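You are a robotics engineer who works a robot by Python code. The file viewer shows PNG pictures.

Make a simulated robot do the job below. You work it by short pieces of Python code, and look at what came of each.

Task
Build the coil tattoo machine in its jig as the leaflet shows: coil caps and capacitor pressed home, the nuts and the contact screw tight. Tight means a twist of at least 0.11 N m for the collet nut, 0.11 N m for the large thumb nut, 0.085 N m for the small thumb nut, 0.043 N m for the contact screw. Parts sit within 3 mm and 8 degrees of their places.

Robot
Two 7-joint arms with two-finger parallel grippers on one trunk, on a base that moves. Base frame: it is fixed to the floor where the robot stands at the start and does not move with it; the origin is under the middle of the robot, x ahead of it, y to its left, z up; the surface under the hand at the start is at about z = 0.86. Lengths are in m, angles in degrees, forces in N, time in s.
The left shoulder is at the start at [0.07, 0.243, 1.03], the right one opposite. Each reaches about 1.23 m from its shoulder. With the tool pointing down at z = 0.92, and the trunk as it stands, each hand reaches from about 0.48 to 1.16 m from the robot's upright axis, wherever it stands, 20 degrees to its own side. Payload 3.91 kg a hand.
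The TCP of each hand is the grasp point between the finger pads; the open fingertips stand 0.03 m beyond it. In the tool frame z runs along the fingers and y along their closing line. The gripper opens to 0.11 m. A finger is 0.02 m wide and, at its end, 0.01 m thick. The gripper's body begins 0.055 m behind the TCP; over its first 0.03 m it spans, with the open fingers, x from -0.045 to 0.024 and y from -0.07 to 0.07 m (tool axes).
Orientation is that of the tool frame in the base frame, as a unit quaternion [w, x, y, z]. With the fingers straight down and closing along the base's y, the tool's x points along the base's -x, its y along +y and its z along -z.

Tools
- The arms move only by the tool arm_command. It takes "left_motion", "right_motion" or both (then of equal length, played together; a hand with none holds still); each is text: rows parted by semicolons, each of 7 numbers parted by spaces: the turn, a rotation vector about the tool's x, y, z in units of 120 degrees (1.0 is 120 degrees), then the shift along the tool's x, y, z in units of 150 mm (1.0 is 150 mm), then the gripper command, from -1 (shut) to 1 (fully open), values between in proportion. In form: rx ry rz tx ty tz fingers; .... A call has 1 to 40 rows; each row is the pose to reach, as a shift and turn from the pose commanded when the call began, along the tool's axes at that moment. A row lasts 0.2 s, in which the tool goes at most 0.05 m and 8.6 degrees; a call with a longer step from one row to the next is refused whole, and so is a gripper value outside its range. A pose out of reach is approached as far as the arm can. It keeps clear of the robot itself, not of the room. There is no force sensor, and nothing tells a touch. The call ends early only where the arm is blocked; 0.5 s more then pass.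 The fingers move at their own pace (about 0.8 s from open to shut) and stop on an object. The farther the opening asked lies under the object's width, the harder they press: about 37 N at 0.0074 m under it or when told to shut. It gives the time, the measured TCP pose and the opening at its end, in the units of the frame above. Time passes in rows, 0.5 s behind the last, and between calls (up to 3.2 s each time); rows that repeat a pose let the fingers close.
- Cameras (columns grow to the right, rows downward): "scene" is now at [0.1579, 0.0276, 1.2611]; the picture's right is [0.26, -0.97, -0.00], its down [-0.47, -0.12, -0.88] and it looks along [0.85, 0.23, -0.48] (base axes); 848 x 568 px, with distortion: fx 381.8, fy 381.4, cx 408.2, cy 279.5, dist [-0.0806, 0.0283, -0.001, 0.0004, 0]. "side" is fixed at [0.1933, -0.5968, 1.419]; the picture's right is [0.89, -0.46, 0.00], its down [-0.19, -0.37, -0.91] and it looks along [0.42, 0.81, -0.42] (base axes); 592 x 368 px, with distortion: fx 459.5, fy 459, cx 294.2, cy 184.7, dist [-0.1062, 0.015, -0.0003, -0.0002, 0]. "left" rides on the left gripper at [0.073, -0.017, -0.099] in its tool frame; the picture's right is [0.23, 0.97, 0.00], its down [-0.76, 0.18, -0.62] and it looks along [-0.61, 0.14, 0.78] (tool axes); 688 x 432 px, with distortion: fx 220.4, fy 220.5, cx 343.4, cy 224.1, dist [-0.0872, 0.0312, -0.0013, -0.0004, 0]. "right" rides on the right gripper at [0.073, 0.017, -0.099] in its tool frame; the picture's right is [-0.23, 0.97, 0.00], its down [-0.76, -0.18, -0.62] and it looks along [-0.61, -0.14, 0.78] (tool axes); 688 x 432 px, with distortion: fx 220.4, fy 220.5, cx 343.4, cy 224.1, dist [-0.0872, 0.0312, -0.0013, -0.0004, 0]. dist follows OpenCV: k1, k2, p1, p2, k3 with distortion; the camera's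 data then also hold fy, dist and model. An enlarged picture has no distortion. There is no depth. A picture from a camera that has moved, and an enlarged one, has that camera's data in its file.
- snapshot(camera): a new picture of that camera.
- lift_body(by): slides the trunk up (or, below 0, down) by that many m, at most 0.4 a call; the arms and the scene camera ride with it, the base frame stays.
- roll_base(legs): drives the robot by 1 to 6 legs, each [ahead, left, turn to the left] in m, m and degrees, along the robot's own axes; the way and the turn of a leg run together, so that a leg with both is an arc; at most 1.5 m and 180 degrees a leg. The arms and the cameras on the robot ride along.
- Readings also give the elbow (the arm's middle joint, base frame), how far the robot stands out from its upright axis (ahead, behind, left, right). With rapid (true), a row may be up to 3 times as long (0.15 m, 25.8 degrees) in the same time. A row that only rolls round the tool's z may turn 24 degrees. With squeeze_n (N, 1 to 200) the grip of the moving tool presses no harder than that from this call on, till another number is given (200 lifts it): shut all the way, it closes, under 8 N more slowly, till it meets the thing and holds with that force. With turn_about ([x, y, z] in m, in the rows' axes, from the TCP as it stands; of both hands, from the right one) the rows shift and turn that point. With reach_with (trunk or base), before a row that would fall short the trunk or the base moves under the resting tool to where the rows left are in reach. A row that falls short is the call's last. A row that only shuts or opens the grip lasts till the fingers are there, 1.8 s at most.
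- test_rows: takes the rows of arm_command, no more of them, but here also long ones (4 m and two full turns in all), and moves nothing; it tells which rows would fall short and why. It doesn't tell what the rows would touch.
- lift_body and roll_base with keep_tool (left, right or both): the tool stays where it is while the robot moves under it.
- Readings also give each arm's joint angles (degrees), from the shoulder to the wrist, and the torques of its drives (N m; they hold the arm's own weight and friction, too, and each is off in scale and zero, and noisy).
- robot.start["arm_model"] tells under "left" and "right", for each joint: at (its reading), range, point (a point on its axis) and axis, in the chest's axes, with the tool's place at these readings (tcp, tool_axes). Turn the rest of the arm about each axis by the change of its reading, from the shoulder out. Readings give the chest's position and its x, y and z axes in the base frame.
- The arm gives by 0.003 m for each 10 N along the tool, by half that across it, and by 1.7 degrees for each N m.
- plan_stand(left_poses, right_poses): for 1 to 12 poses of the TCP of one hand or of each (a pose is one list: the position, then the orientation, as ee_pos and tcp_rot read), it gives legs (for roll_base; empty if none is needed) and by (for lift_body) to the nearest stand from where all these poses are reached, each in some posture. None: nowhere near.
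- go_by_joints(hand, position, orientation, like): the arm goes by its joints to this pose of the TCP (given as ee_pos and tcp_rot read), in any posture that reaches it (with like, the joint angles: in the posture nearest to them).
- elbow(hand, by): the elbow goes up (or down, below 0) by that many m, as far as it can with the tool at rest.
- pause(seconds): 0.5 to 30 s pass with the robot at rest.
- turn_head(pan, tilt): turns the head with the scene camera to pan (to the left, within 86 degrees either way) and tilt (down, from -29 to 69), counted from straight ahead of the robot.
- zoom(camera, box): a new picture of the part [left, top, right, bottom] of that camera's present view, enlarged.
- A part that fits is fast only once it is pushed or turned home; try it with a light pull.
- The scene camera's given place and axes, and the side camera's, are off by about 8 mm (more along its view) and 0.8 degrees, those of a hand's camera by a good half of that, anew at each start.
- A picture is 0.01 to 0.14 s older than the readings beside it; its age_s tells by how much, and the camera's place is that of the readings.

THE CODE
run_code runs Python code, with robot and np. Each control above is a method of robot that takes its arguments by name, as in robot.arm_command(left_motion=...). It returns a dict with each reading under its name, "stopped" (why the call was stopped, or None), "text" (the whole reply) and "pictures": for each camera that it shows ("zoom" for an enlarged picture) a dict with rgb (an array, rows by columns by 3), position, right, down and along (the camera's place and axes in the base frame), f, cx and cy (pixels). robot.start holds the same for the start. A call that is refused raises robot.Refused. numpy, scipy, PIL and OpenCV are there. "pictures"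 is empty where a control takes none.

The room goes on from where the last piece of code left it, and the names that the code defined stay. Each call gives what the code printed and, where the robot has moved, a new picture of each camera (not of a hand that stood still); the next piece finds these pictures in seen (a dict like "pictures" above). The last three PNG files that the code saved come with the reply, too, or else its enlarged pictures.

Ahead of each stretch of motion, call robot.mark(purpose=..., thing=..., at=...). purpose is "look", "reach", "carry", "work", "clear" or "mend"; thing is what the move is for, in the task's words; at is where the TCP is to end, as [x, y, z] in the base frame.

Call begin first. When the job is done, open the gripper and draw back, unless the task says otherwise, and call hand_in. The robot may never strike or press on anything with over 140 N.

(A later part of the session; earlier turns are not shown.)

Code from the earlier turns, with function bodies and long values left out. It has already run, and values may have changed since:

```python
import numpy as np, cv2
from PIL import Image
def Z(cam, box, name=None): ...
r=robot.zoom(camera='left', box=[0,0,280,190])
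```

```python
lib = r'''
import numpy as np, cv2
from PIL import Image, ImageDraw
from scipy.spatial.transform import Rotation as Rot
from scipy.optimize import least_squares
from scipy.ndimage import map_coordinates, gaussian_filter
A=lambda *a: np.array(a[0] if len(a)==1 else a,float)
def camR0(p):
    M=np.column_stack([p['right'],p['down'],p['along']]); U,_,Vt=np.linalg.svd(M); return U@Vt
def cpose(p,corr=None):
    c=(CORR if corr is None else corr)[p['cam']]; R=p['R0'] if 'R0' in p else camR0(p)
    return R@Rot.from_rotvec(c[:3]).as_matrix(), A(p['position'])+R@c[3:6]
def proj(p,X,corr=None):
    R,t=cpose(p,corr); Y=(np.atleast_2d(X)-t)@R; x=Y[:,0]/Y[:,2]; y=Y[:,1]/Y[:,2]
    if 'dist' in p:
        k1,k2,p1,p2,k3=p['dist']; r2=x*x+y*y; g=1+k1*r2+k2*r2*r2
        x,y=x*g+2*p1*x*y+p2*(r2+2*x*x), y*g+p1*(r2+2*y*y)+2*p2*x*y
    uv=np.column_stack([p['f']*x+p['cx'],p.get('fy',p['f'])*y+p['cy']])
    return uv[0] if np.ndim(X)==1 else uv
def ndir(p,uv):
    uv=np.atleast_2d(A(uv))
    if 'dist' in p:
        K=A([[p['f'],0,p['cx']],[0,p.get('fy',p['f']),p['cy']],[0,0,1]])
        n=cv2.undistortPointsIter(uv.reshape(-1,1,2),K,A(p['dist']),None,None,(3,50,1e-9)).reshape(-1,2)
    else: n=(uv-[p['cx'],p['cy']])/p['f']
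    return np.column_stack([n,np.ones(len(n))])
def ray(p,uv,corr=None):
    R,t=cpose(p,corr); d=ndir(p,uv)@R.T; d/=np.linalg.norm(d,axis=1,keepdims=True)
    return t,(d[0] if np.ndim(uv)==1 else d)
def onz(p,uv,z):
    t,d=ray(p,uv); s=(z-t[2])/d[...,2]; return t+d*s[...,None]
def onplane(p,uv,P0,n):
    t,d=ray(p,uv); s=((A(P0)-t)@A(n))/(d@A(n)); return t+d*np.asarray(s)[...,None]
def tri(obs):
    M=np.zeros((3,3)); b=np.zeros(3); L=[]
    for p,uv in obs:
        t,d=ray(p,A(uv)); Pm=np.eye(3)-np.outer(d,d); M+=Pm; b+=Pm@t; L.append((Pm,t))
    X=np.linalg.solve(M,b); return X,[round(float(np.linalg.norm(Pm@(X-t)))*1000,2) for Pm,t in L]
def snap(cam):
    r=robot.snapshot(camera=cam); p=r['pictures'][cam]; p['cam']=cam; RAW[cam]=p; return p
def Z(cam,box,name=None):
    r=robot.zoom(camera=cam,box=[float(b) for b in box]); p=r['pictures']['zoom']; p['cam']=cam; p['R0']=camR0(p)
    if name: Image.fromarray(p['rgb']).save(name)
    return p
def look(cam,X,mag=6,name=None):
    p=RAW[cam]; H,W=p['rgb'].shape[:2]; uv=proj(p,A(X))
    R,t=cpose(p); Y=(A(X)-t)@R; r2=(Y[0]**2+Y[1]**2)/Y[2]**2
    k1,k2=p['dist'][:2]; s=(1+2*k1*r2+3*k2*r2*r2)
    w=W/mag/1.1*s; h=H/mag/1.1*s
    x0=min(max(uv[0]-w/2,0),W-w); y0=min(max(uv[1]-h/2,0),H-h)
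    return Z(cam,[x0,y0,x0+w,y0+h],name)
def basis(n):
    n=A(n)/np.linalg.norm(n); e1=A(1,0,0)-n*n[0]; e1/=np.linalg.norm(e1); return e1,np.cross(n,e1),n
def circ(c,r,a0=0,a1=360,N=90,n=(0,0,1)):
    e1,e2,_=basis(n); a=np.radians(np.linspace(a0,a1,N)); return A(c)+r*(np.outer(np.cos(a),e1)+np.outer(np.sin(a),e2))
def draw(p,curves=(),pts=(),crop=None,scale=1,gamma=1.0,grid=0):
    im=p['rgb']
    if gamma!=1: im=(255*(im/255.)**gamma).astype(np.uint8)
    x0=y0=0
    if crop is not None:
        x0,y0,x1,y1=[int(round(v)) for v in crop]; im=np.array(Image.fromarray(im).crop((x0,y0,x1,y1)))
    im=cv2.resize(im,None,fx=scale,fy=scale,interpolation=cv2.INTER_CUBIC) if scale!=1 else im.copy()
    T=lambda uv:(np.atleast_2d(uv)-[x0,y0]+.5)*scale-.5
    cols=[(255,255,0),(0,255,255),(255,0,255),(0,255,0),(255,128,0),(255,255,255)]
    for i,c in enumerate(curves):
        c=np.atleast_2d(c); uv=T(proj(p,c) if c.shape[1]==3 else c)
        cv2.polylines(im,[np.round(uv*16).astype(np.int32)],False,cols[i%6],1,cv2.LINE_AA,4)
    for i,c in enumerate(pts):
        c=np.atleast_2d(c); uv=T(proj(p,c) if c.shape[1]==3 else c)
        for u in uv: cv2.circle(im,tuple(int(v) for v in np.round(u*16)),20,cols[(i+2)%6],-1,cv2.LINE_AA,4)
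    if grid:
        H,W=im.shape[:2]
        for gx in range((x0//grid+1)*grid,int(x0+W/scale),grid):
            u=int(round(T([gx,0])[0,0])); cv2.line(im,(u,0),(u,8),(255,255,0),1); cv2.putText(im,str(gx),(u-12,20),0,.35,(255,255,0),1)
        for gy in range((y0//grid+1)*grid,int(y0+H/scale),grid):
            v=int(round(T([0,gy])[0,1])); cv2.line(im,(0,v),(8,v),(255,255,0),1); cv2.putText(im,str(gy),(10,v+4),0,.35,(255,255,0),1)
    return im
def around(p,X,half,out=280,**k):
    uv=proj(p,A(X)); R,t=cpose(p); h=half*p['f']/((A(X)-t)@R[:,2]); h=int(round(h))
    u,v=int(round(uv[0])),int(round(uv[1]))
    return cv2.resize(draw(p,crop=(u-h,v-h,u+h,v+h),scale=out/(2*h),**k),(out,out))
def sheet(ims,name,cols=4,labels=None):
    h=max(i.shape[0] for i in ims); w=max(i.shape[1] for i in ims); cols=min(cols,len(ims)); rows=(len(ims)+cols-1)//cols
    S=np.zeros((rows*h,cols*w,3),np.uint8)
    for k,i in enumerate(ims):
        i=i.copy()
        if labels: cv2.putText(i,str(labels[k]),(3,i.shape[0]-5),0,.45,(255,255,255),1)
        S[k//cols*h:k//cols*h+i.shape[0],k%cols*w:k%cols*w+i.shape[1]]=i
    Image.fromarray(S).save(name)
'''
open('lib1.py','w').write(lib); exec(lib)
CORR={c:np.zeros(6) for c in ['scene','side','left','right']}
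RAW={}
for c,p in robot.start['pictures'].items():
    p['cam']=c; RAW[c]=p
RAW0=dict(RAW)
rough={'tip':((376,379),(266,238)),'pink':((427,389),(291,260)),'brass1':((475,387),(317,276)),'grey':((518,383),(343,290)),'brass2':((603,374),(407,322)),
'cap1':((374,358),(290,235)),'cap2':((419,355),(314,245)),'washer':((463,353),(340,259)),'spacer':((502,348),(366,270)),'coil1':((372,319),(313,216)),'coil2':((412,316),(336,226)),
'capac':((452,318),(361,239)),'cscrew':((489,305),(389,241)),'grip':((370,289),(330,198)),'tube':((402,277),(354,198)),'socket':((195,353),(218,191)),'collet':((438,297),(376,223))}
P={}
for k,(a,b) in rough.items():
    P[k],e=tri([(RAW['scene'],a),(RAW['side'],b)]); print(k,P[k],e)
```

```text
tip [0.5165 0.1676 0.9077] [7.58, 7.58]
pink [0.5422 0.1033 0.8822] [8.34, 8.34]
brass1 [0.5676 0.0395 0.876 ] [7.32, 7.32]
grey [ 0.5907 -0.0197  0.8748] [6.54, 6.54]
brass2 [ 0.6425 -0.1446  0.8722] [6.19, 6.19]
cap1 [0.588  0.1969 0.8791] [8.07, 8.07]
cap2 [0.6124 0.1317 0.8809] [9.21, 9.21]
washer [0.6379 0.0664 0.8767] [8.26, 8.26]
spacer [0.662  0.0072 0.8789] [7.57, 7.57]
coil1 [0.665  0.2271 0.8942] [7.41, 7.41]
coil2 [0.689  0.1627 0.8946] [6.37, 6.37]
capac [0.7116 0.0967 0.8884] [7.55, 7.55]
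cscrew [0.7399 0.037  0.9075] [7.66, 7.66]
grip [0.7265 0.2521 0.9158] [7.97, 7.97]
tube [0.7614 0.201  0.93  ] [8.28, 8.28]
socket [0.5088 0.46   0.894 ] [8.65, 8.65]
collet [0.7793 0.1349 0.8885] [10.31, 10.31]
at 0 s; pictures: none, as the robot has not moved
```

```python
lib2 = r'''
SIG={'scene':(0.8,0.008),'side':(0.8,0.008),'left':(0.5,0.005),'right':(0.5,0.005)}
def light(p): return {k:v for k,v in p.items() if k!='rgb'}
def bundle(OBS,P0,extra=None,verbose=True,apply=True):
    # OBS: (name, pic, uv, sigma_px)
    names=sorted({o[0] for o in OBS}); cams=list(CORR)
    x0=np.concatenate([CORR[c] for c in cams]+[P0[n] for n in names])
    nd=[ndir(o[1],o[2])[0] for o in OBS]
    R0=np.array([o[1]['R0'] if 'R0' in o[1] else camR0(o[1]) for o in OBS]); T0=np.array([o[1]['position'] for o in OBS])
    ci=np.array([cams.index(o[1]['cam']) for o in OBS]); pi=np.array([names.index(o[0]) for o in OBS])
    nd=np.array(nd); w=np.array([o[1]['f']/o[3] for o in OBS]); nc=len(cams)*6
    def ores(x):
        C=x[:nc].reshape(-1,6); X=x[nc:].reshape(-1,3)[pi]
        Y=np.einsum('ni,nij->nj',X-T0,R0)-C[ci,3:]
        Y=np.einsum('ni,nij->nj',Y,Rot.from_rotvec(C[:,:3]).as_matrix()[ci])
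        return (Y[:,:2]/Y[:,2:]-nd[:,:2])*w[:,None]
    def f(x):
        C=x[:nc].reshape(-1,6); pr=[]
        for i,c in enumerate(cams):
            a,t=SIG[c]; pr+=list(C[i,:3]/np.radians(a*.7))+list(C[i,3:]/(A(.6,.6,1.2)*t))
        ex=extra({n:x[nc+3*i:nc+3*i+3] for i,n in enumerate(names)}) if extra else []
        return np.concatenate([ores(x).ravel(),pr,ex,(x[nc:]-x0[nc:])/0.3])
    s=least_squares(f,x0,x_scale=1e-3,loss='soft_l1',f_scale=2.)
    cov=np.linalg.inv(s.jac.T@s.jac); sd=np.sqrt(np.diag(cov)); r=ores(s.x)
    if apply:
        for i,c in enumerate(cams): CORR[c]=s.x[6*i:6*i+6].copy()
    out={n:s.x[nc+3*i:nc+3*i+3].copy() for i,n in enumerate(names)}
    if verbose:
        for i,c in enumerate(cams):
            m=ci==i; v=s.x[6*i:6*i+6]
            print(c,'rot',np.degrees(v[:3]).round(2),'t',(v[3:]*1e3).round(1),'sd',np.degrees(sd[6*i:6*i+3]).round(2),(sd[6*i+3:6*i+6]*1e3).round(1),'rms',np.sqrt((r[m]**2).mean()).round(2) if m.any() else None)
        for o,e in zip(OBS,r):
            if np.linalg.norm(e)>3: print('  big',o[0],o[1]['cam'],e.round(1))
    return out
def edges(p,X,search=4,sign=0,blur=0.8,img=None):
    # X: dense 3D curve; returns edge pixels near its image, with strength
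    uv=proj(p,X); tg=np.gradient(uv,axis=0); tg/=np.linalg.norm(tg,axis=1,keepdims=True)+1e-12; nr=np.column_stack([tg[:,1],-tg[:,0]])
    im=p['rgb'].astype(float) if img is None else img
    if im.ndim==2: im=im[...,None]
    key='_b%.2f'%blur
    if img is not None or key not in p: b=cv2.GaussianBlur(im,(0,0),blur).reshape(im.shape)
    else: b=p[key]
    s=np.arange(-search,search+.01,.25); Q=uv[:,None]+nr[:,None]*s[None,:,None]
    V=np.stack([map_coordinates(b[...,c],[Q[...,1],Q[...,0]],order=1,mode='nearest') for c in range(b.shape[2])],-1)
    G=np.gradient(gaussian_filter(V,(0,2,0)),axis=1)*4
    g=np.linalg.norm(G,axis=-1) if sign==0 else sign*G.mean(-1)
    i=g.argmax(1); ok=(i>0)&(i<len(s)-1); ii=np.clip(i,1,len(s)-2); k=np.arange(len(i))
    a,b_,c=g[k,ii-1],g[k,ii],g[k,ii+1]; d=0.5*(a-c)/np.minimum(a-2*b_+c,-1e-9)
    off=s[ii]+np.clip(d,-1,1)*.25; E=uv+nr*off[:,None]; H,W=im.shape[:2]
    ok&=(E[:,0]>1)&(E[:,0]<W-2)&(E[:,1]>1)&(E[:,1]<H-2)
    return E,np.where(ok,b_,0)
def fitcirc(p,c,r,arcs=((0,360),),search=(5,3,2),fixr=False,ming=2.5,n=(0,0,1),img=None):
    c=A(c).copy(); e1,e2,nn=basis(n)
    for sr in search:
        Es=[];Gs=[]
        for a0,a1 in arcs:
            E,g=edges(p,circ(c,r,a0,a1,max(8,int(abs(a1-a0)/3)),n),sr,img=img); Es.append(E);Gs.append(g)
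        E=np.vstack(Es); g=np.concatenate(Gs); m=g>ming
        if m.sum()<8: return c,r,99,E
        E=E[m]; Xp=onplane(p,E,c,nn); R,t=cpose(p); px=((c-t)@R[:,2])/p['f']
        def f(x):
            cc=c+x[0]*e1+x[1]*e2; rr=r if fixr else r+x[2]
            d=Xp-cc; dn=np.linalg.norm(d,axis=1); Q=cc+d/dn[:,None]*rr
            tg=proj(p,Q+1e-5*np.cross(nn,d/dn[:,None]))-proj(p,Q); tg/=np.linalg.norm(tg,axis=1,keepdims=True); dd=E-proj(p,Q)
            return np.append(dd[:,0]*tg[:,1]-dd[:,1]*tg[:,0],x[2]/px*(1 if fixr else 1e-3))
        s=least_squares(f,np.zeros(3),x_scale=px,loss='cauchy',f_scale=.4)
        c=c+s.x[0]*e1+s.x[1]*e2; r=r if fixr else r+s.x[2]
    return c,r,float(np.median(np.abs(s.fun[:-1]))),E
'''
open('lib2.py','w').write(lib2); exec(lib2)
rr={'brass1':(491,42),'grey':(446,73),'brass2':(367,125),'cap1':(636,14),'cap2':(557,63),'washer':(502,96),'spacer':(462,120),'coil1':(632,83),'coil2':(566,116),'capac':(514,141),'cscrew':(483,165),'grip':(641,127),'tube':(594,163),'collet':(525,168)}
rl={'coil1':(201,65),'coil2':(155,75),'capac':(113,83),'cscrew':(50,90),'grip':(217,118),'tube':(178,141),'collet':(159,135)}
O=[]
for k,(a,b) in rough.items(): O+=[(k,RAW['scene'],A(a),1),(k,RAW['side'],A(b),1)]
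for k,a in rr.items(): O.append((k,RAW['right'],A(a),1))
for k,a in rl.items(): O.append((k,RAW['left'],A(a),1))
P=bundle(O,P)
for k in P: print(k,P[k])
names=['tip','pink','brass1','grey','brass2','cap1','cap2','washer','spacer','coil1','coil2','capac','cscrew','grip','tube','socket','collet']
V0={}
for cam in ['scene','side','right','left']:
    ims=[];lab=[]
    for k in names:
        uv=proj(RAW[cam],P[k]); H,W=RAW[cam]['rgb'].shape[:2]
        if not(3<uv[0]<W-3 and 3<uv[1]<H-3): continue
        p=look(cam,P[k]); V0[cam,k]=p
        ims.append(around(p,P[k],0.018,200,pts=[P[k]])); lab.append(k)
    sheet(ims,f's_{cam}.png',6,lab)
print(p['f'])
```

```text
scene rot [ 0.03 -0.16  0.13] t [-4.  -3.2 -1.1] sd [0.37 0.36 0.35] [4.2 4.  4.8] rms 0.46
side rot [-0.43 -0.45  0.05] t [ 0.   2.  -2.4] sd [0.3  0.27 0.37] [4.2 4.4 7.1] rms 0.62
left rot [-0.15 -0.02  0.06] t [-1.5  0.9  6.8] sd [0.34 0.33 0.29] [2.9 2.6 5.3] rms 0.38
right rot [-0.08  0.14 -0.28] t [-0.4 -1.3 -5.1] sd [0.31 0.31 0.27] [2.6 2.6 4.6] rms 0.57
brass1 [0.5667 0.0441 0.8694]
brass2 [ 0.6417 -0.1418  0.8665]
cap1 [0.5861 0.2035 0.8738]
cap2 [0.6116 0.1376 0.8742]
capac [0.7119 0.1009 0.8823]
coil1 [0.6604 0.2317 0.8911]
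coil2 [0.6858 0.1672 0.8901]
collet [0.7771 0.1398 0.8787]
cscrew [0.7357 0.0404 0.9046]
grey [ 0.5909 -0.0154  0.8681]
grip [0.7192 0.2558 0.913 ]
pink [0.5406 0.1086 0.8755]
socket [0.5044 0.4665 0.8895]
spacer [0.6626 0.0119 0.8722]
tip [0.5145 0.1734 0.9019]
tube [0.7561 0.2045 0.9285]
washer [0.6388 0.0722 0.8696]
1436.8
at 0 s; pictures: s_side.png, s_right.png, s_left.png
```

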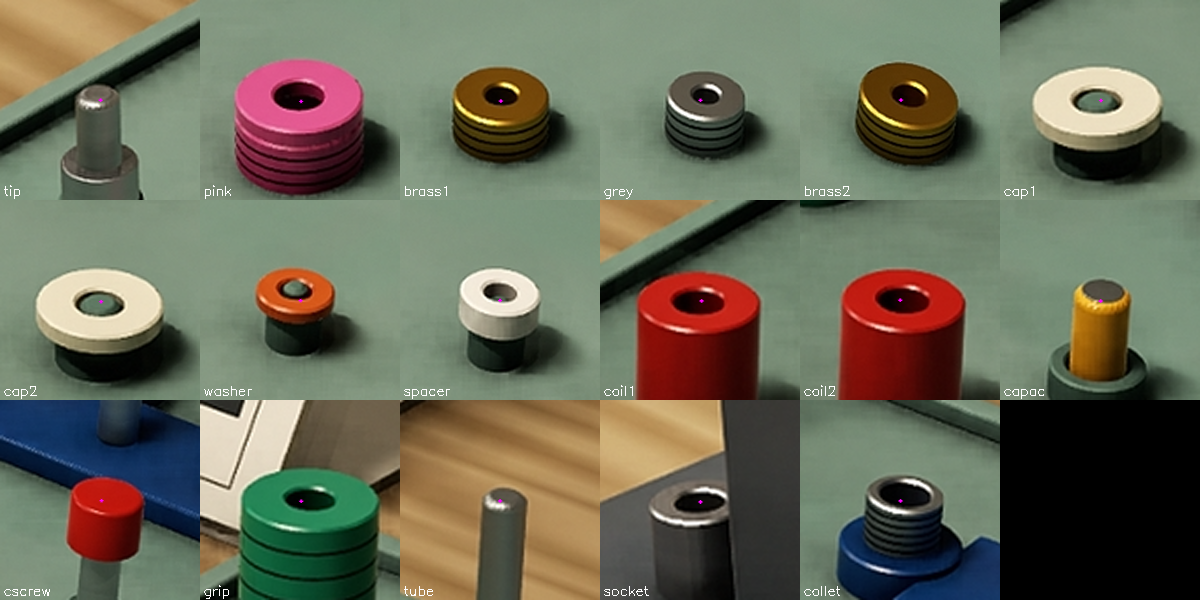

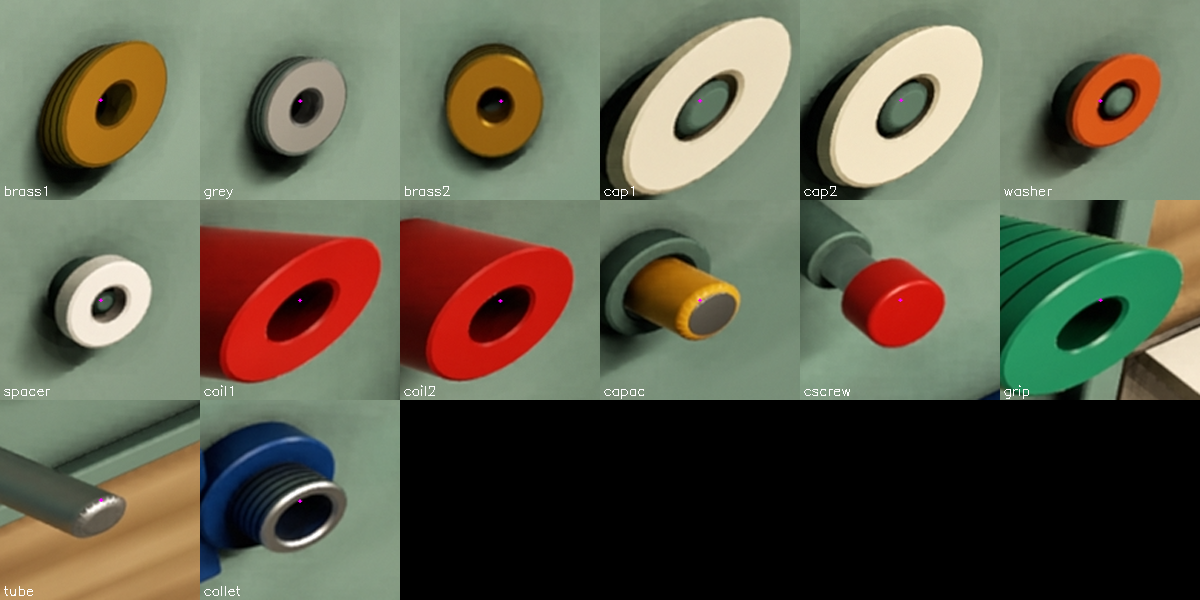

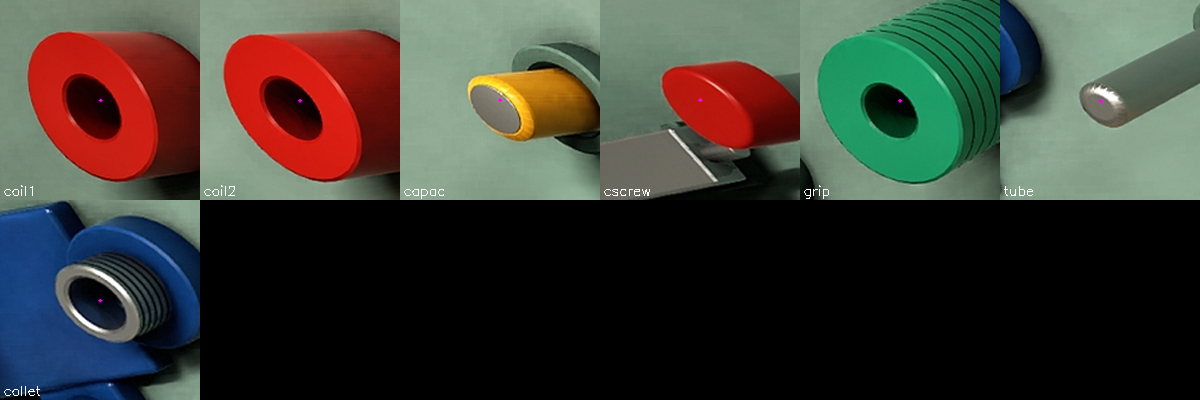

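```python
lib3 = r'''
def gradim(p,blur=1.0):
    b=cv2.GaussianBlur(p['rgb'].astype(np.float32),(0,0),blur)
    return cv2.Sobel(b,cv2.CV_32F,1,0)/8, cv2.Sobel(b,cv2.CV_32F,0,1)/8
def coarse(p,curves,rng_px,cap=25):
    # best image shift of 3D curves
    gx,gy=gradim(p); U=[];Nn=[]
    for X in curves:
        uv=proj(p,X); tg=np.gradient(uv,axis=0); tg/=np.linalg.norm(tg,axis=1,keepdims=True)+1e-12; U.append(uv); Nn.append(np.column_stack([tg[:,1],-tg[:,0]]))
    U=np.round(np.vstack(U)).astype(int); Nn=np.vstack(Nn); H,W=gx.shape[:2]
    d=np.arange(-int(rng_px),int(rng_px)+1); dx,dy=np.meshgrid(d,d)
    xs=np.clip(U[:,0]+dx[...,None],0,W-1); ys=np.clip(U[:,1]+dy[...,None],0,H-1)
    g=np.linalg.norm(gx[ys,xs]*Nn[:,0,None]+gy[ys,xs]*Nn[:,1,None],axis=-1); S=np.sqrt(np.minimum(g,cap)).mean(-1)
    i=np.unravel_index(S.argmax(),S.shape); return A(dx[i],dy[i]),S.max()
def pxm(p,X):
    R,t=cpose(p); return p['f']/((A(X)-t)@R[:,2])
def findcirc(p,c,r,rng=0.003,also=(),arcs=((0,360),),search=(3,2,1.5),**k):
    cv=[circ(c,r,a0,a1,max(8,int((a1-a0)/6))) for a0,a1 in arcs]+[circ(c,q,N=60) for q in also]
    sh,sc=coarse(p,cv,rng*pxm(p,c)); c1=onz(p,proj(p,A(c))+sh,c[2])
    return fitcirc(p,c1,r,arcs=arcs,search=search,**k)
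'''
open('lib3.py','w').write(lib3); exec(lib3)
HR={'pink':(4.6,11.5),'brass1':(2.9,8),'brass2':(2.9,8),'grey':(2.5,6.5),'cap1':(4.3,11.3),'cap2':(4.3,11.3),'washer':(3,7),'spacer':(3,7),'coil1':(4.6,11),'coil2':(4.6,11),'grip':(4.4,12),'collet':(4.5,6.4),'socket':(4,8),'capac':(3.5,None)}
OBS=[];F0={}
for cam in ['scene','side','right','left']:
    ims=[];lab=[]
    for k,(r,ro) in HR.items():
        if (cam,k) not in V0: continue
        p=V0[cam,k]
        c,rf,e,E=findcirc(p,P[k],r/1e3,0.0035,also=[ro/1e3] if ro else [])
        F0[cam,k]=(proj(p,c),rf,e)
        ims.append(around(p,c,0.014,200,curves=[circ(c,rf)],pts=[c])); lab.append(f'{k} {rf*1e3:.2f} {e:.2f}')
    sheet(ims,f's_{cam}.png',7,lab)
a=[np.array(Image.open(f's_{c}.png')) for c in ['right','left']]
sheet(a,'s_hands.png',1); Image.open('s_scene.png').save('s1.png'); Image.open('s_side.png').save('s2.png')
```

```text
at 0 s; pictures: s_hands.png, s1.png, s2.png
```

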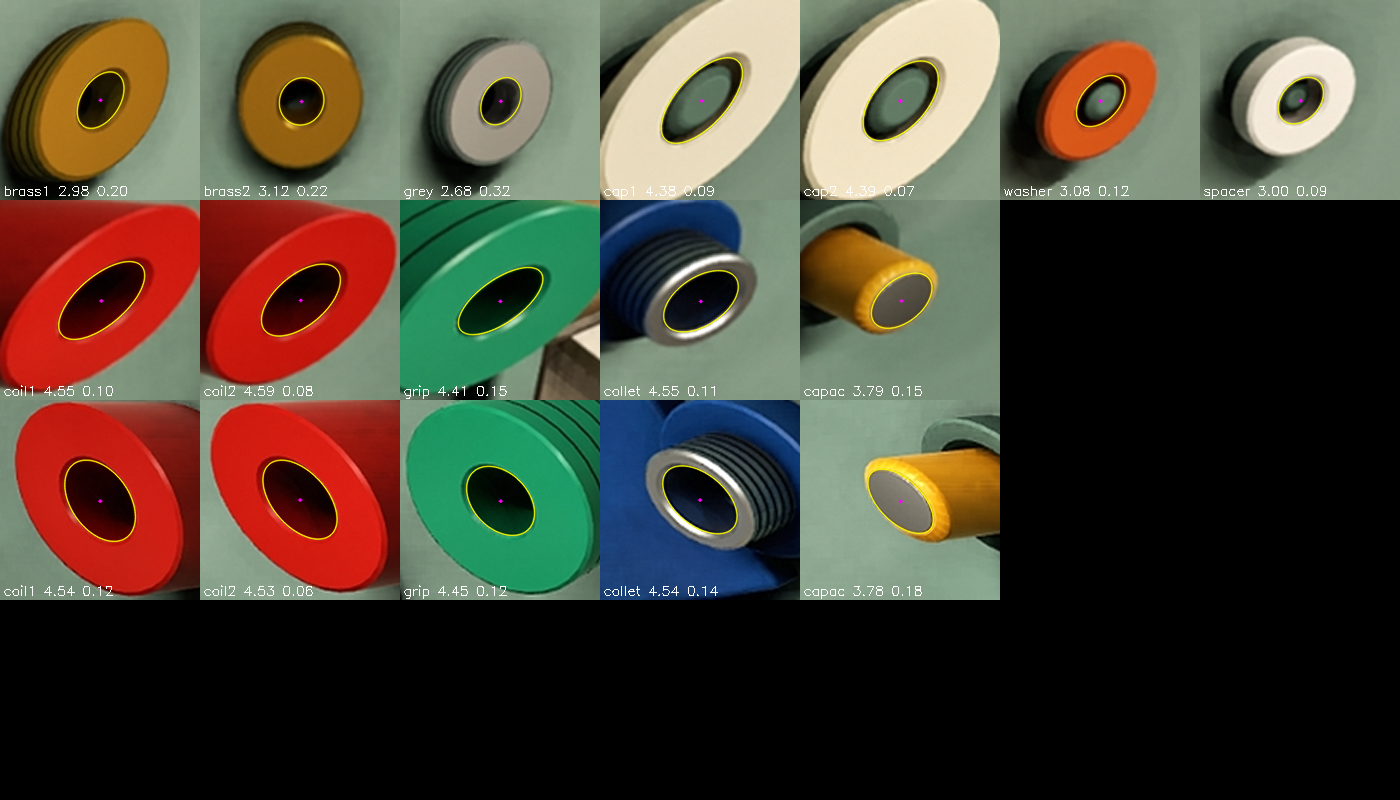

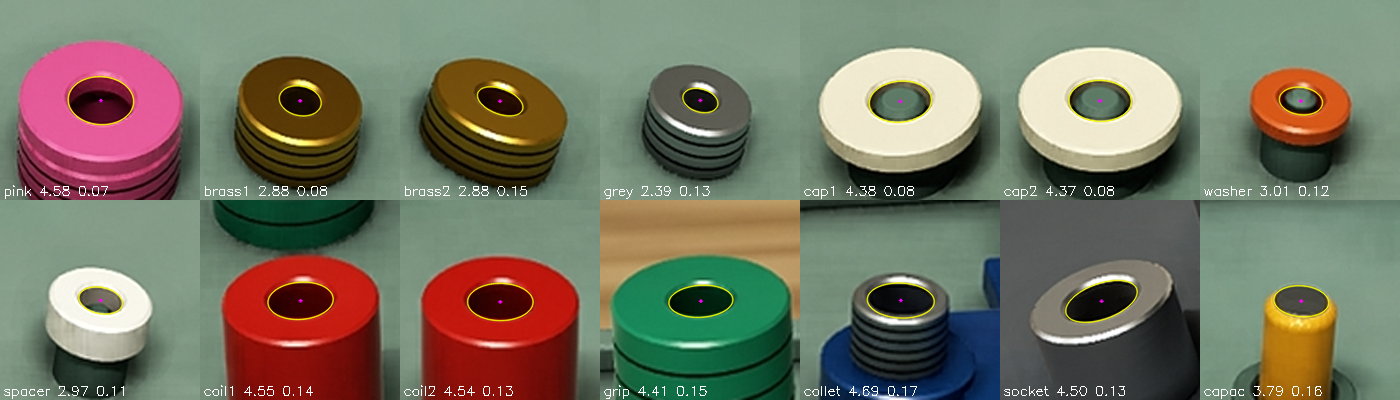

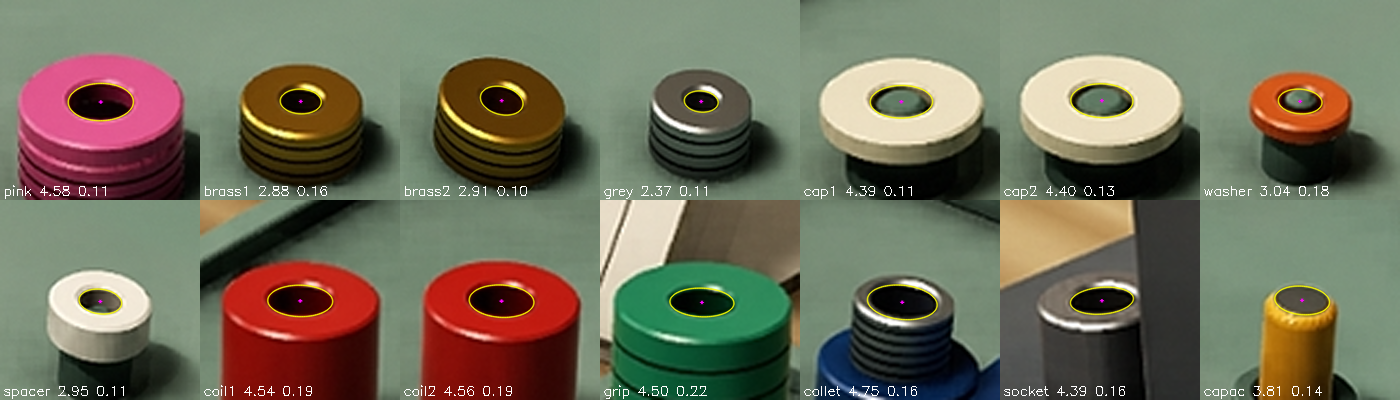

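```python
OBS=[(k,light(V0[cam,k]),uv,0.4) for (cam,k),(uv,r,e) in F0.items()]
def extra(X):
    return [(X[a][2]-X[b][2])/0.0001 for a,b in [('brass1','brass2'),('cap1','cap2'),('coil1','coil2')]]
P.update(bundle(OBS,P,extra))
for k in P: print(k,P[k])
J=A(0.53,0.41,0.945)
pj=look('scene',J,6); pj2=look('side',J,6)
print(pj['f'],pj2['f'])
Image.fromarray(draw(pj,gamma=0.55,grid=50,scale=1.5)).save('z1.png'); Image.fromarray(draw(pj2,gamma=0.55,grid=50,scale=2)).save('z2.png')
Z('left',[280,0,460,80],'z3.png');
```

```text
scene rot [-0.16  0.24 -0.28] t [-5.3 -6.2  0.3] sd [0.22 0.18 0.1 ] [2.4 2.6 3.7] rms 0.25
side rot [-0.6  -0.26 -0.07] t [-0.1  1.4  6.2] sd [0.17 0.18 0.16] [3.1 3.1 5.6] rms 0.49
left rot [-0.3  -0.25  0.03] t [-0.4  1.1  3.3] sd [0.25 0.17 0.16] [2.7 2.4 3.8] rms 0.17
right rot [-0.04  0.37 -0.46] t [-2.9 -1.9 -0.2] sd [0.18 0.17 0.16] [2.7 2.1 3.3] rms 0.39
brass1 [0.5682 0.0409 0.8715]
brass2 [ 0.6414 -0.1452  0.8715]
cap1 [0.5868 0.1984 0.8744]
cap2 [0.6124 0.1333 0.8744]
capac [0.7125 0.0974 0.8848]
coil1 [0.6612 0.2275 0.8903]
coil2 [0.6868 0.1625 0.8903]
collet [0.7777 0.136  0.8799]
cscrew [0.7357 0.0404 0.9046]
grey [ 0.5918 -0.0195  0.8716]
grip [0.7215 0.2512 0.9122]
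pink [0.5427 0.1061 0.8764]
socket [0.5089 0.4648 0.8854]
spacer [0.6619 0.0078 0.8763]
tip [0.5145 0.1734 0.9019]
tube [0.7561 0.2045 0.9285]
washer [0.638  0.0683 0.8734]
2459.2 3024.8
at 0 s; pictures: z1.png, z2.png, z3.png
```

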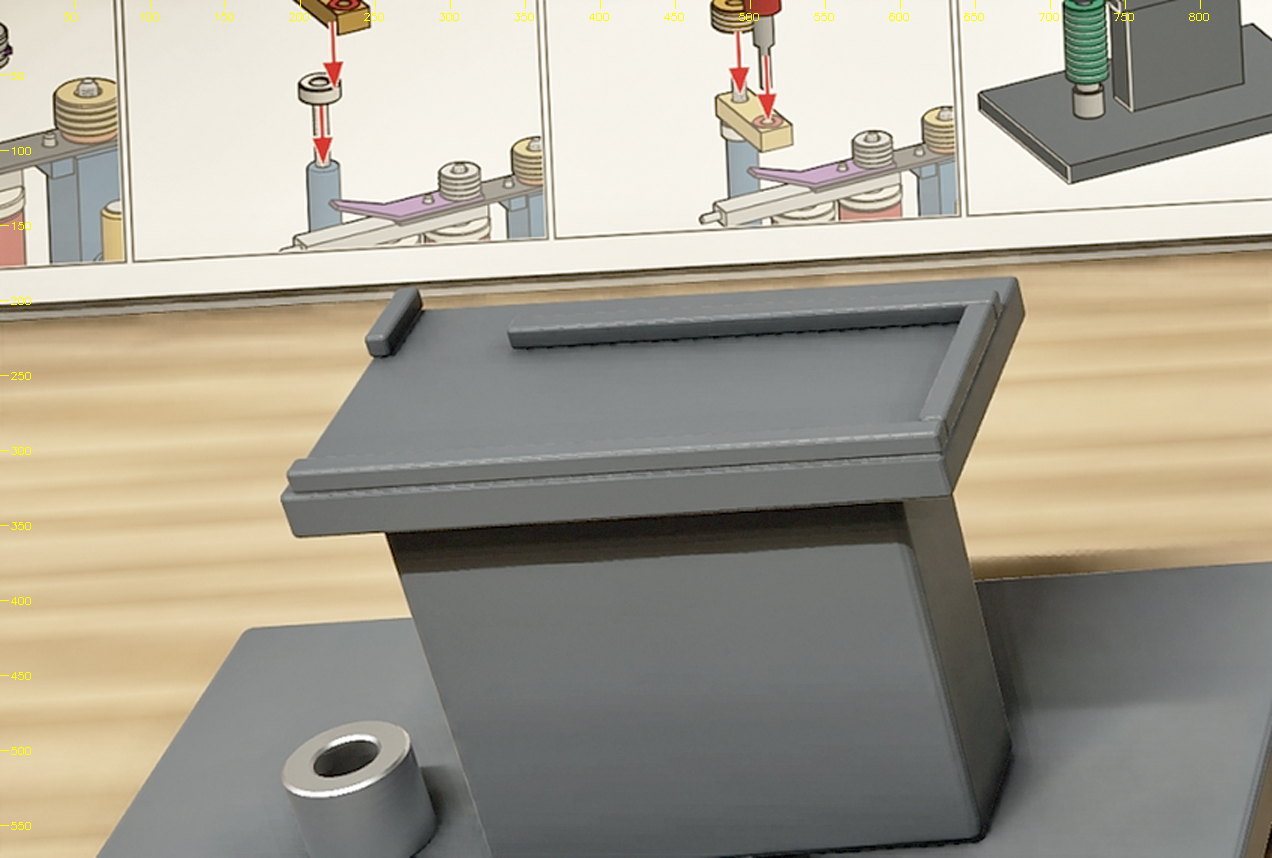

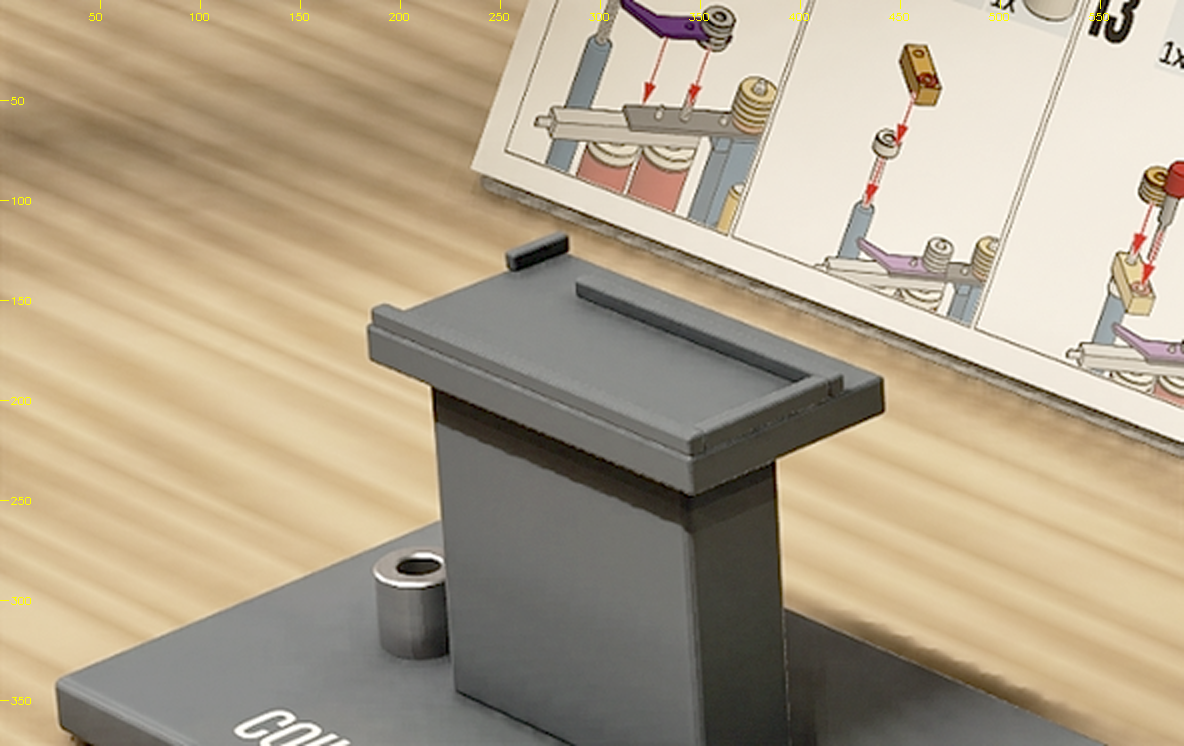

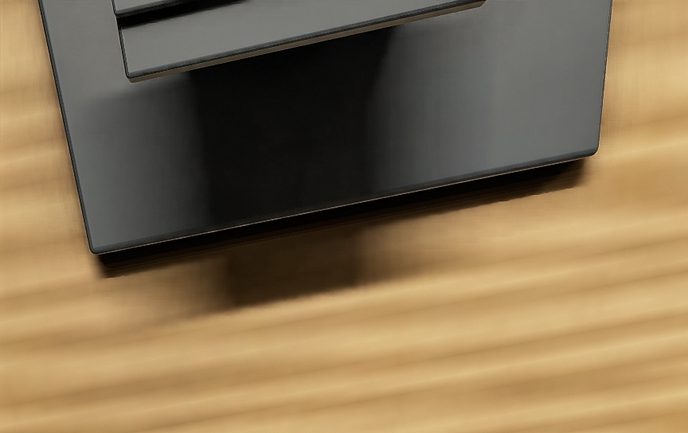

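```python
Fc=A(0.795,0.09,0.90)
fs=look('scene',Fc,6); fd=look('side',Fc,6); fl=look('left',Fc,6); fr=look('right',Fc,6)
Image.fromarray(draw(fs,gamma=0.7,grid=50,scale=2,crop=(150,50,700,500))).save('z1.png')
Image.fromarray(draw(fd,gamma=0.7,grid=50,scale=2.5,crop=(100,0,500,373))).save('z2.png')
fl=look('left',Fc,4)
Image.fromarray(draw(fl,gamma=0.7,grid=50,scale=1.7)).save('z3.png')
```

```text
at 0 s; pictures: z1.png, z2.png, z3.png
```

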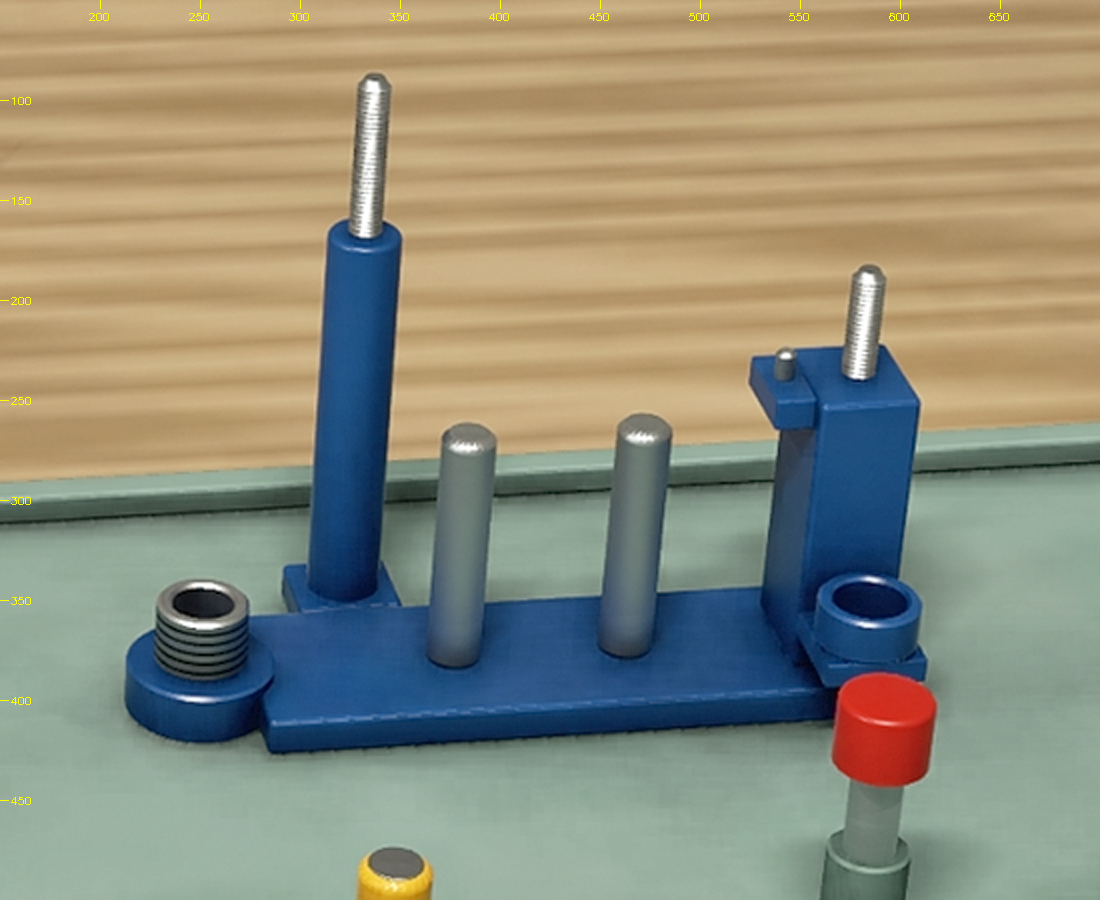

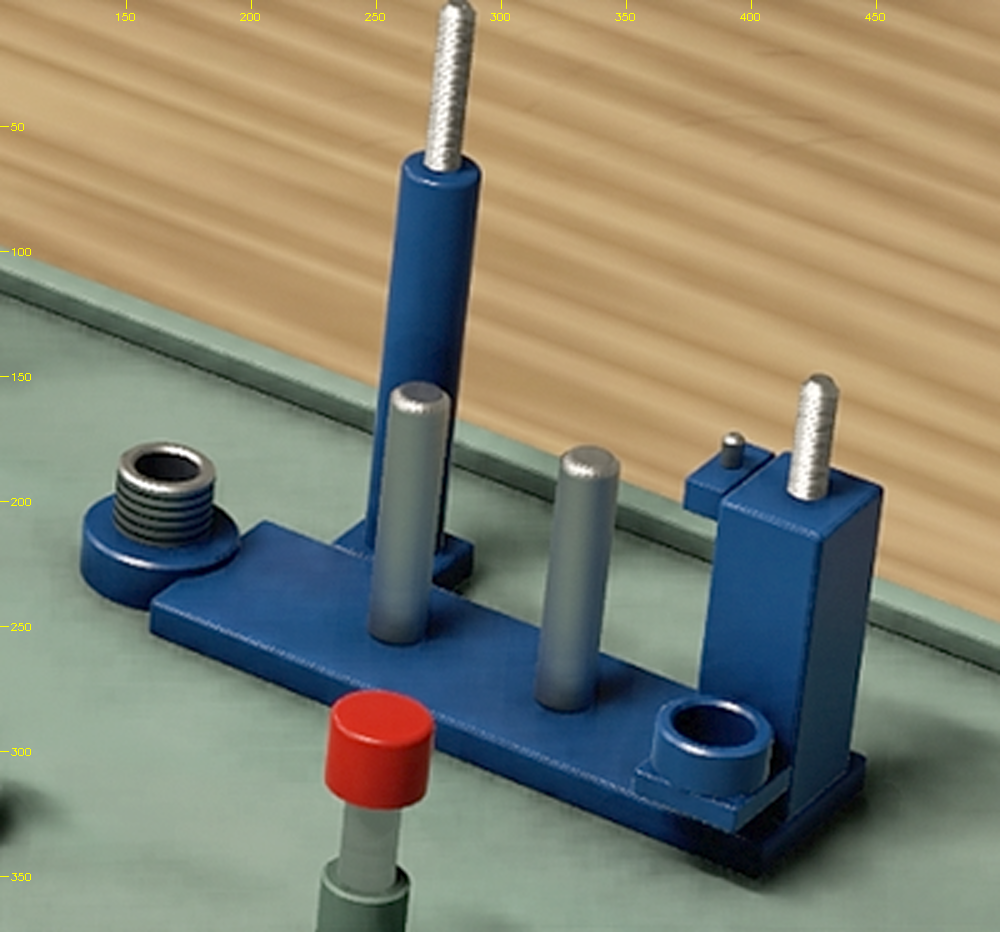

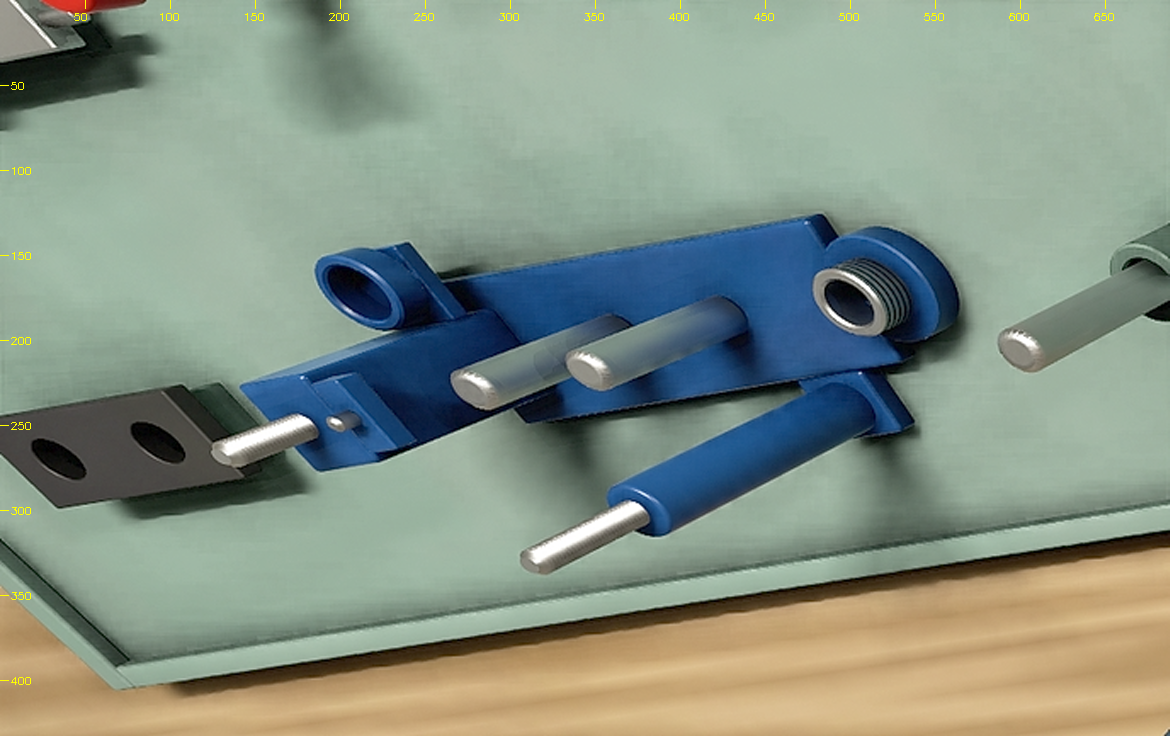

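```python
def D(uv,scale=1,o=(0,0)): return (A(uv)+.5)/scale-.5+A(o)
cl={'fstud':((374,77),(457,2),(532,561)),'fpost':((365,236),(442,166),(636,510)),'core1':((469,433),(420,393),(587,370)),'core2':((645,424),(591,457),(472,388)),
'rstud':((869,269),(820,379),(223,453)),'rbase':((860,374),(808,492),(305,426)),'rpin':((786,351),(734,436),(335,423)),'csock':((870,597),(714,722),(358,291)),'colletT':((202,600),(167,464),(847,300)),
'c1base':((454,653),(397,630),None),'bFL':((268,724),(151,603),(806,220)),'bFLb':((271,753),(152,632),None),'bRF':(None,(866,757),(526,422)),'bFF':(None,(265,520),(896,364)),'rcN':((918,402),(822,535),(240,385)),'rcF':((884,345),(883,486),(318,470))}
Q={}
for k,(a,b,c) in cl.items():
    o=[]
    if a:o.append((fs,D(a,2,(150,50))))
    if b:o.append((fd,D(b,2.5,(100,0))))
    if c:o.append((fl,D(c,1.7)))
    Q[k],e=tri(o); print(k,Q[k],e)
def axes(deg):
    a=np.radians(deg); return np.column_stack([[np.sin(a),-np.cos(a),0],[np.cos(a),np.sin(a),0],[0,0,1]])
d=Q['rstud']-Q['colletT']; th=np.degrees(np.arctan2(d[0],-d[1])); print(th)
d=P['brass2']-P['pink']; print(np.degrees(np.arctan2(d[0],-d[1])))
U=axes(th); o=Q['colletT'].copy(); o[2]=Q['bFLb'][2]
for k in Q: print(k,((Q[k]-o)@U*1e3).round(1))
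jc={'tNL':((283,494),(369,325)),'tNR':((943,456),(694,462)),'tFR':((1017,278),(884,377)),'railFend':((509,347),(577,297)),'stopN':((380,356),(512,271)),'railNL':((288,474),(373,311)),'railNR':((938,434),(693,441))}
for k,(a,b) in jc.items():
    Q[k],e=tri([(pj,D(a,1.5)),(pj2,D(b,2))]); print(k,Q[k],e)
d=Q['tNR']-Q['tNL']; thj=np.degrees(np.arctan2(d[0],-d[1])); print(thj)
for k in jc: print(k,((Q[k]-P['socket'])@axes(thj)*1e3).round(1))
```

```text
fstud [0.8075 0.12   0.9533] [0.27, 0.34, 0.59]
fpost [0.8077 0.1197 0.9281] [0.25, 0.3, 0.1]
core1 [0.7917 0.1008 0.9062] [0.18, 0.17, 0.34]
core2 [0.8011 0.0765 0.9062] [0.19, 0.33, 0.51]
rstud [0.8124 0.0478 0.9298] [0.26, 0.33, 0.57]
rbase [0.8129 0.0474 0.9128] [0.19, 0.21, 0.11]
rpin [0.8086 0.058  0.9171] [0.15, 0.23, 0.38]
csock [0.7959 0.0418 0.8855] [0.22, 0.33, 0.53]
colletT [0.7775 0.1359 0.8806] [0.24, 0.39, 0.52]
c1base [0.7918 0.1004 0.8689] [0.01, 0.01]
bFL [0.7671 0.1234 0.8678] [0.32, 0.24, 0.19]
bFLb [0.7676 0.1231 0.8628] [0.1, 0.1]
bRF [0.8286 0.0469 0.8678] [0.19, 0.19]
bFF [0.7946 0.1335 0.8684] [0.38, 0.38]
rcN [0.8071 0.0385 0.9125] [0.06, 0.49, 0.45]
rcF [0.823  0.0447 0.9124] [0.15, 0.24, 0.3]
21.602238591744996
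21.439139742617463
fstud [25.9 22.  90.5]
fpost [26.3 22.1 65.3]
core1 [37.9  0.2 43.5]
core2 [64.   0.1 43.4]
rstud [94.8  0.  67. ]
rbase [95.3  0.3 50. ]
rpin [83.9  0.2 54.3]
csock [ 94.3 -17.5  22.7]
colletT [ 0.   0.  17.8]
c1base [38.3  0.2  6.1]
bFL [  7.8 -14.3   5.1]
bFLb [  8.3 -13.9   0. ]
bRF [101.6  14.7   5.1]
bFF [ 8.6 15.   5.7]
rcN [101.5  -8.3  49.7]
rcF [101.6   8.8  49.6]
tNL [0.497  0.4445 0.9484] [0.12, 0.12]
tNR [0.531  0.3597 0.9475] [0.15, 0.15]
tFR [0.5753 0.3768 0.9483] [0.15, 0.15]
railFend [0.5372 0.4395 0.9483] [0.26, 0.26]
stopN [0.5299 0.4565 0.9486] [0.12, 0.12]
railNL [0.4976 0.443  0.9518] [0.13, 0.13]
railNR [0.5309 0.3596 0.9517] [0.02, 0.02]
21.82700375629284
tNL [ 14.4 -18.6  63. ]
tNR [105.8 -18.6  62.1]
tFR [106.4  28.9  62.9]
railFend [34.  16.9 62.9]
stopN [15.5 16.4 63.2]
railNL [ 16.  -18.6  66.4]
railNR [105.8 -18.7  66.3]
at 0 s; pictures: none, as the robot has not moved
```

```python
def tool(st,h='left'):
    q=st[h+'_tcp_rot']; return Rot.from_quat([q[1],q[2],q[3],q[0]]).as_matrix(), A(st[h+'_ee_pos'])
ST=robot.start
def box(lo,hi):
    x0,y0,z0=lo;x1,y1,z1=hi
    return A([(x0,y0,z0),(x1,y0,z0),(x1,y1,z0),(x0,y1,z0),(x0,y0,z0),(x0,y0,z1),(x1,y0,z1),(x1,y0,z0),(x1,y0,z1),(x1,y1,z1),(x1,y1,z0),(x1,y1,z1),(x0,y1,z1),(x0,y1,z0),(x0,y1,z1),(x0,y0,z1)])
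def fingers(R,t,wd):
    return [box((-.01,s*wd/2,0),(.01,s*(wd/2+.01),.03))@R.T+t for s in(-1,1)]
Rr,tr=tool(ST,'right'); Rl,tl=tool(ST,'left')
g1=look('scene',tr+[0,0,0.03],2.5); g2=look('side',tr+[0,0,0.03],2.3)
Image.fromarray(draw(g1,fingers(Rr,tr,.11),gamma=0.6,grid=50,scale=1.5)).save('z1.png')
Image.fromarray(draw(g2,fingers(Rr,tr,.11),gamma=0.6,grid=50,scale=2)).save('z2.png')
g3=look('scene',tl+[0,0,0.02],4)
Image.fromarray(draw(g3,fingers(Rl,tl,.11),gamma=0.6,grid=50,scale=1.5)).save('z3.png')
```

```text
at 0 s; pictures: z1.png, z2.png, z3.png
```

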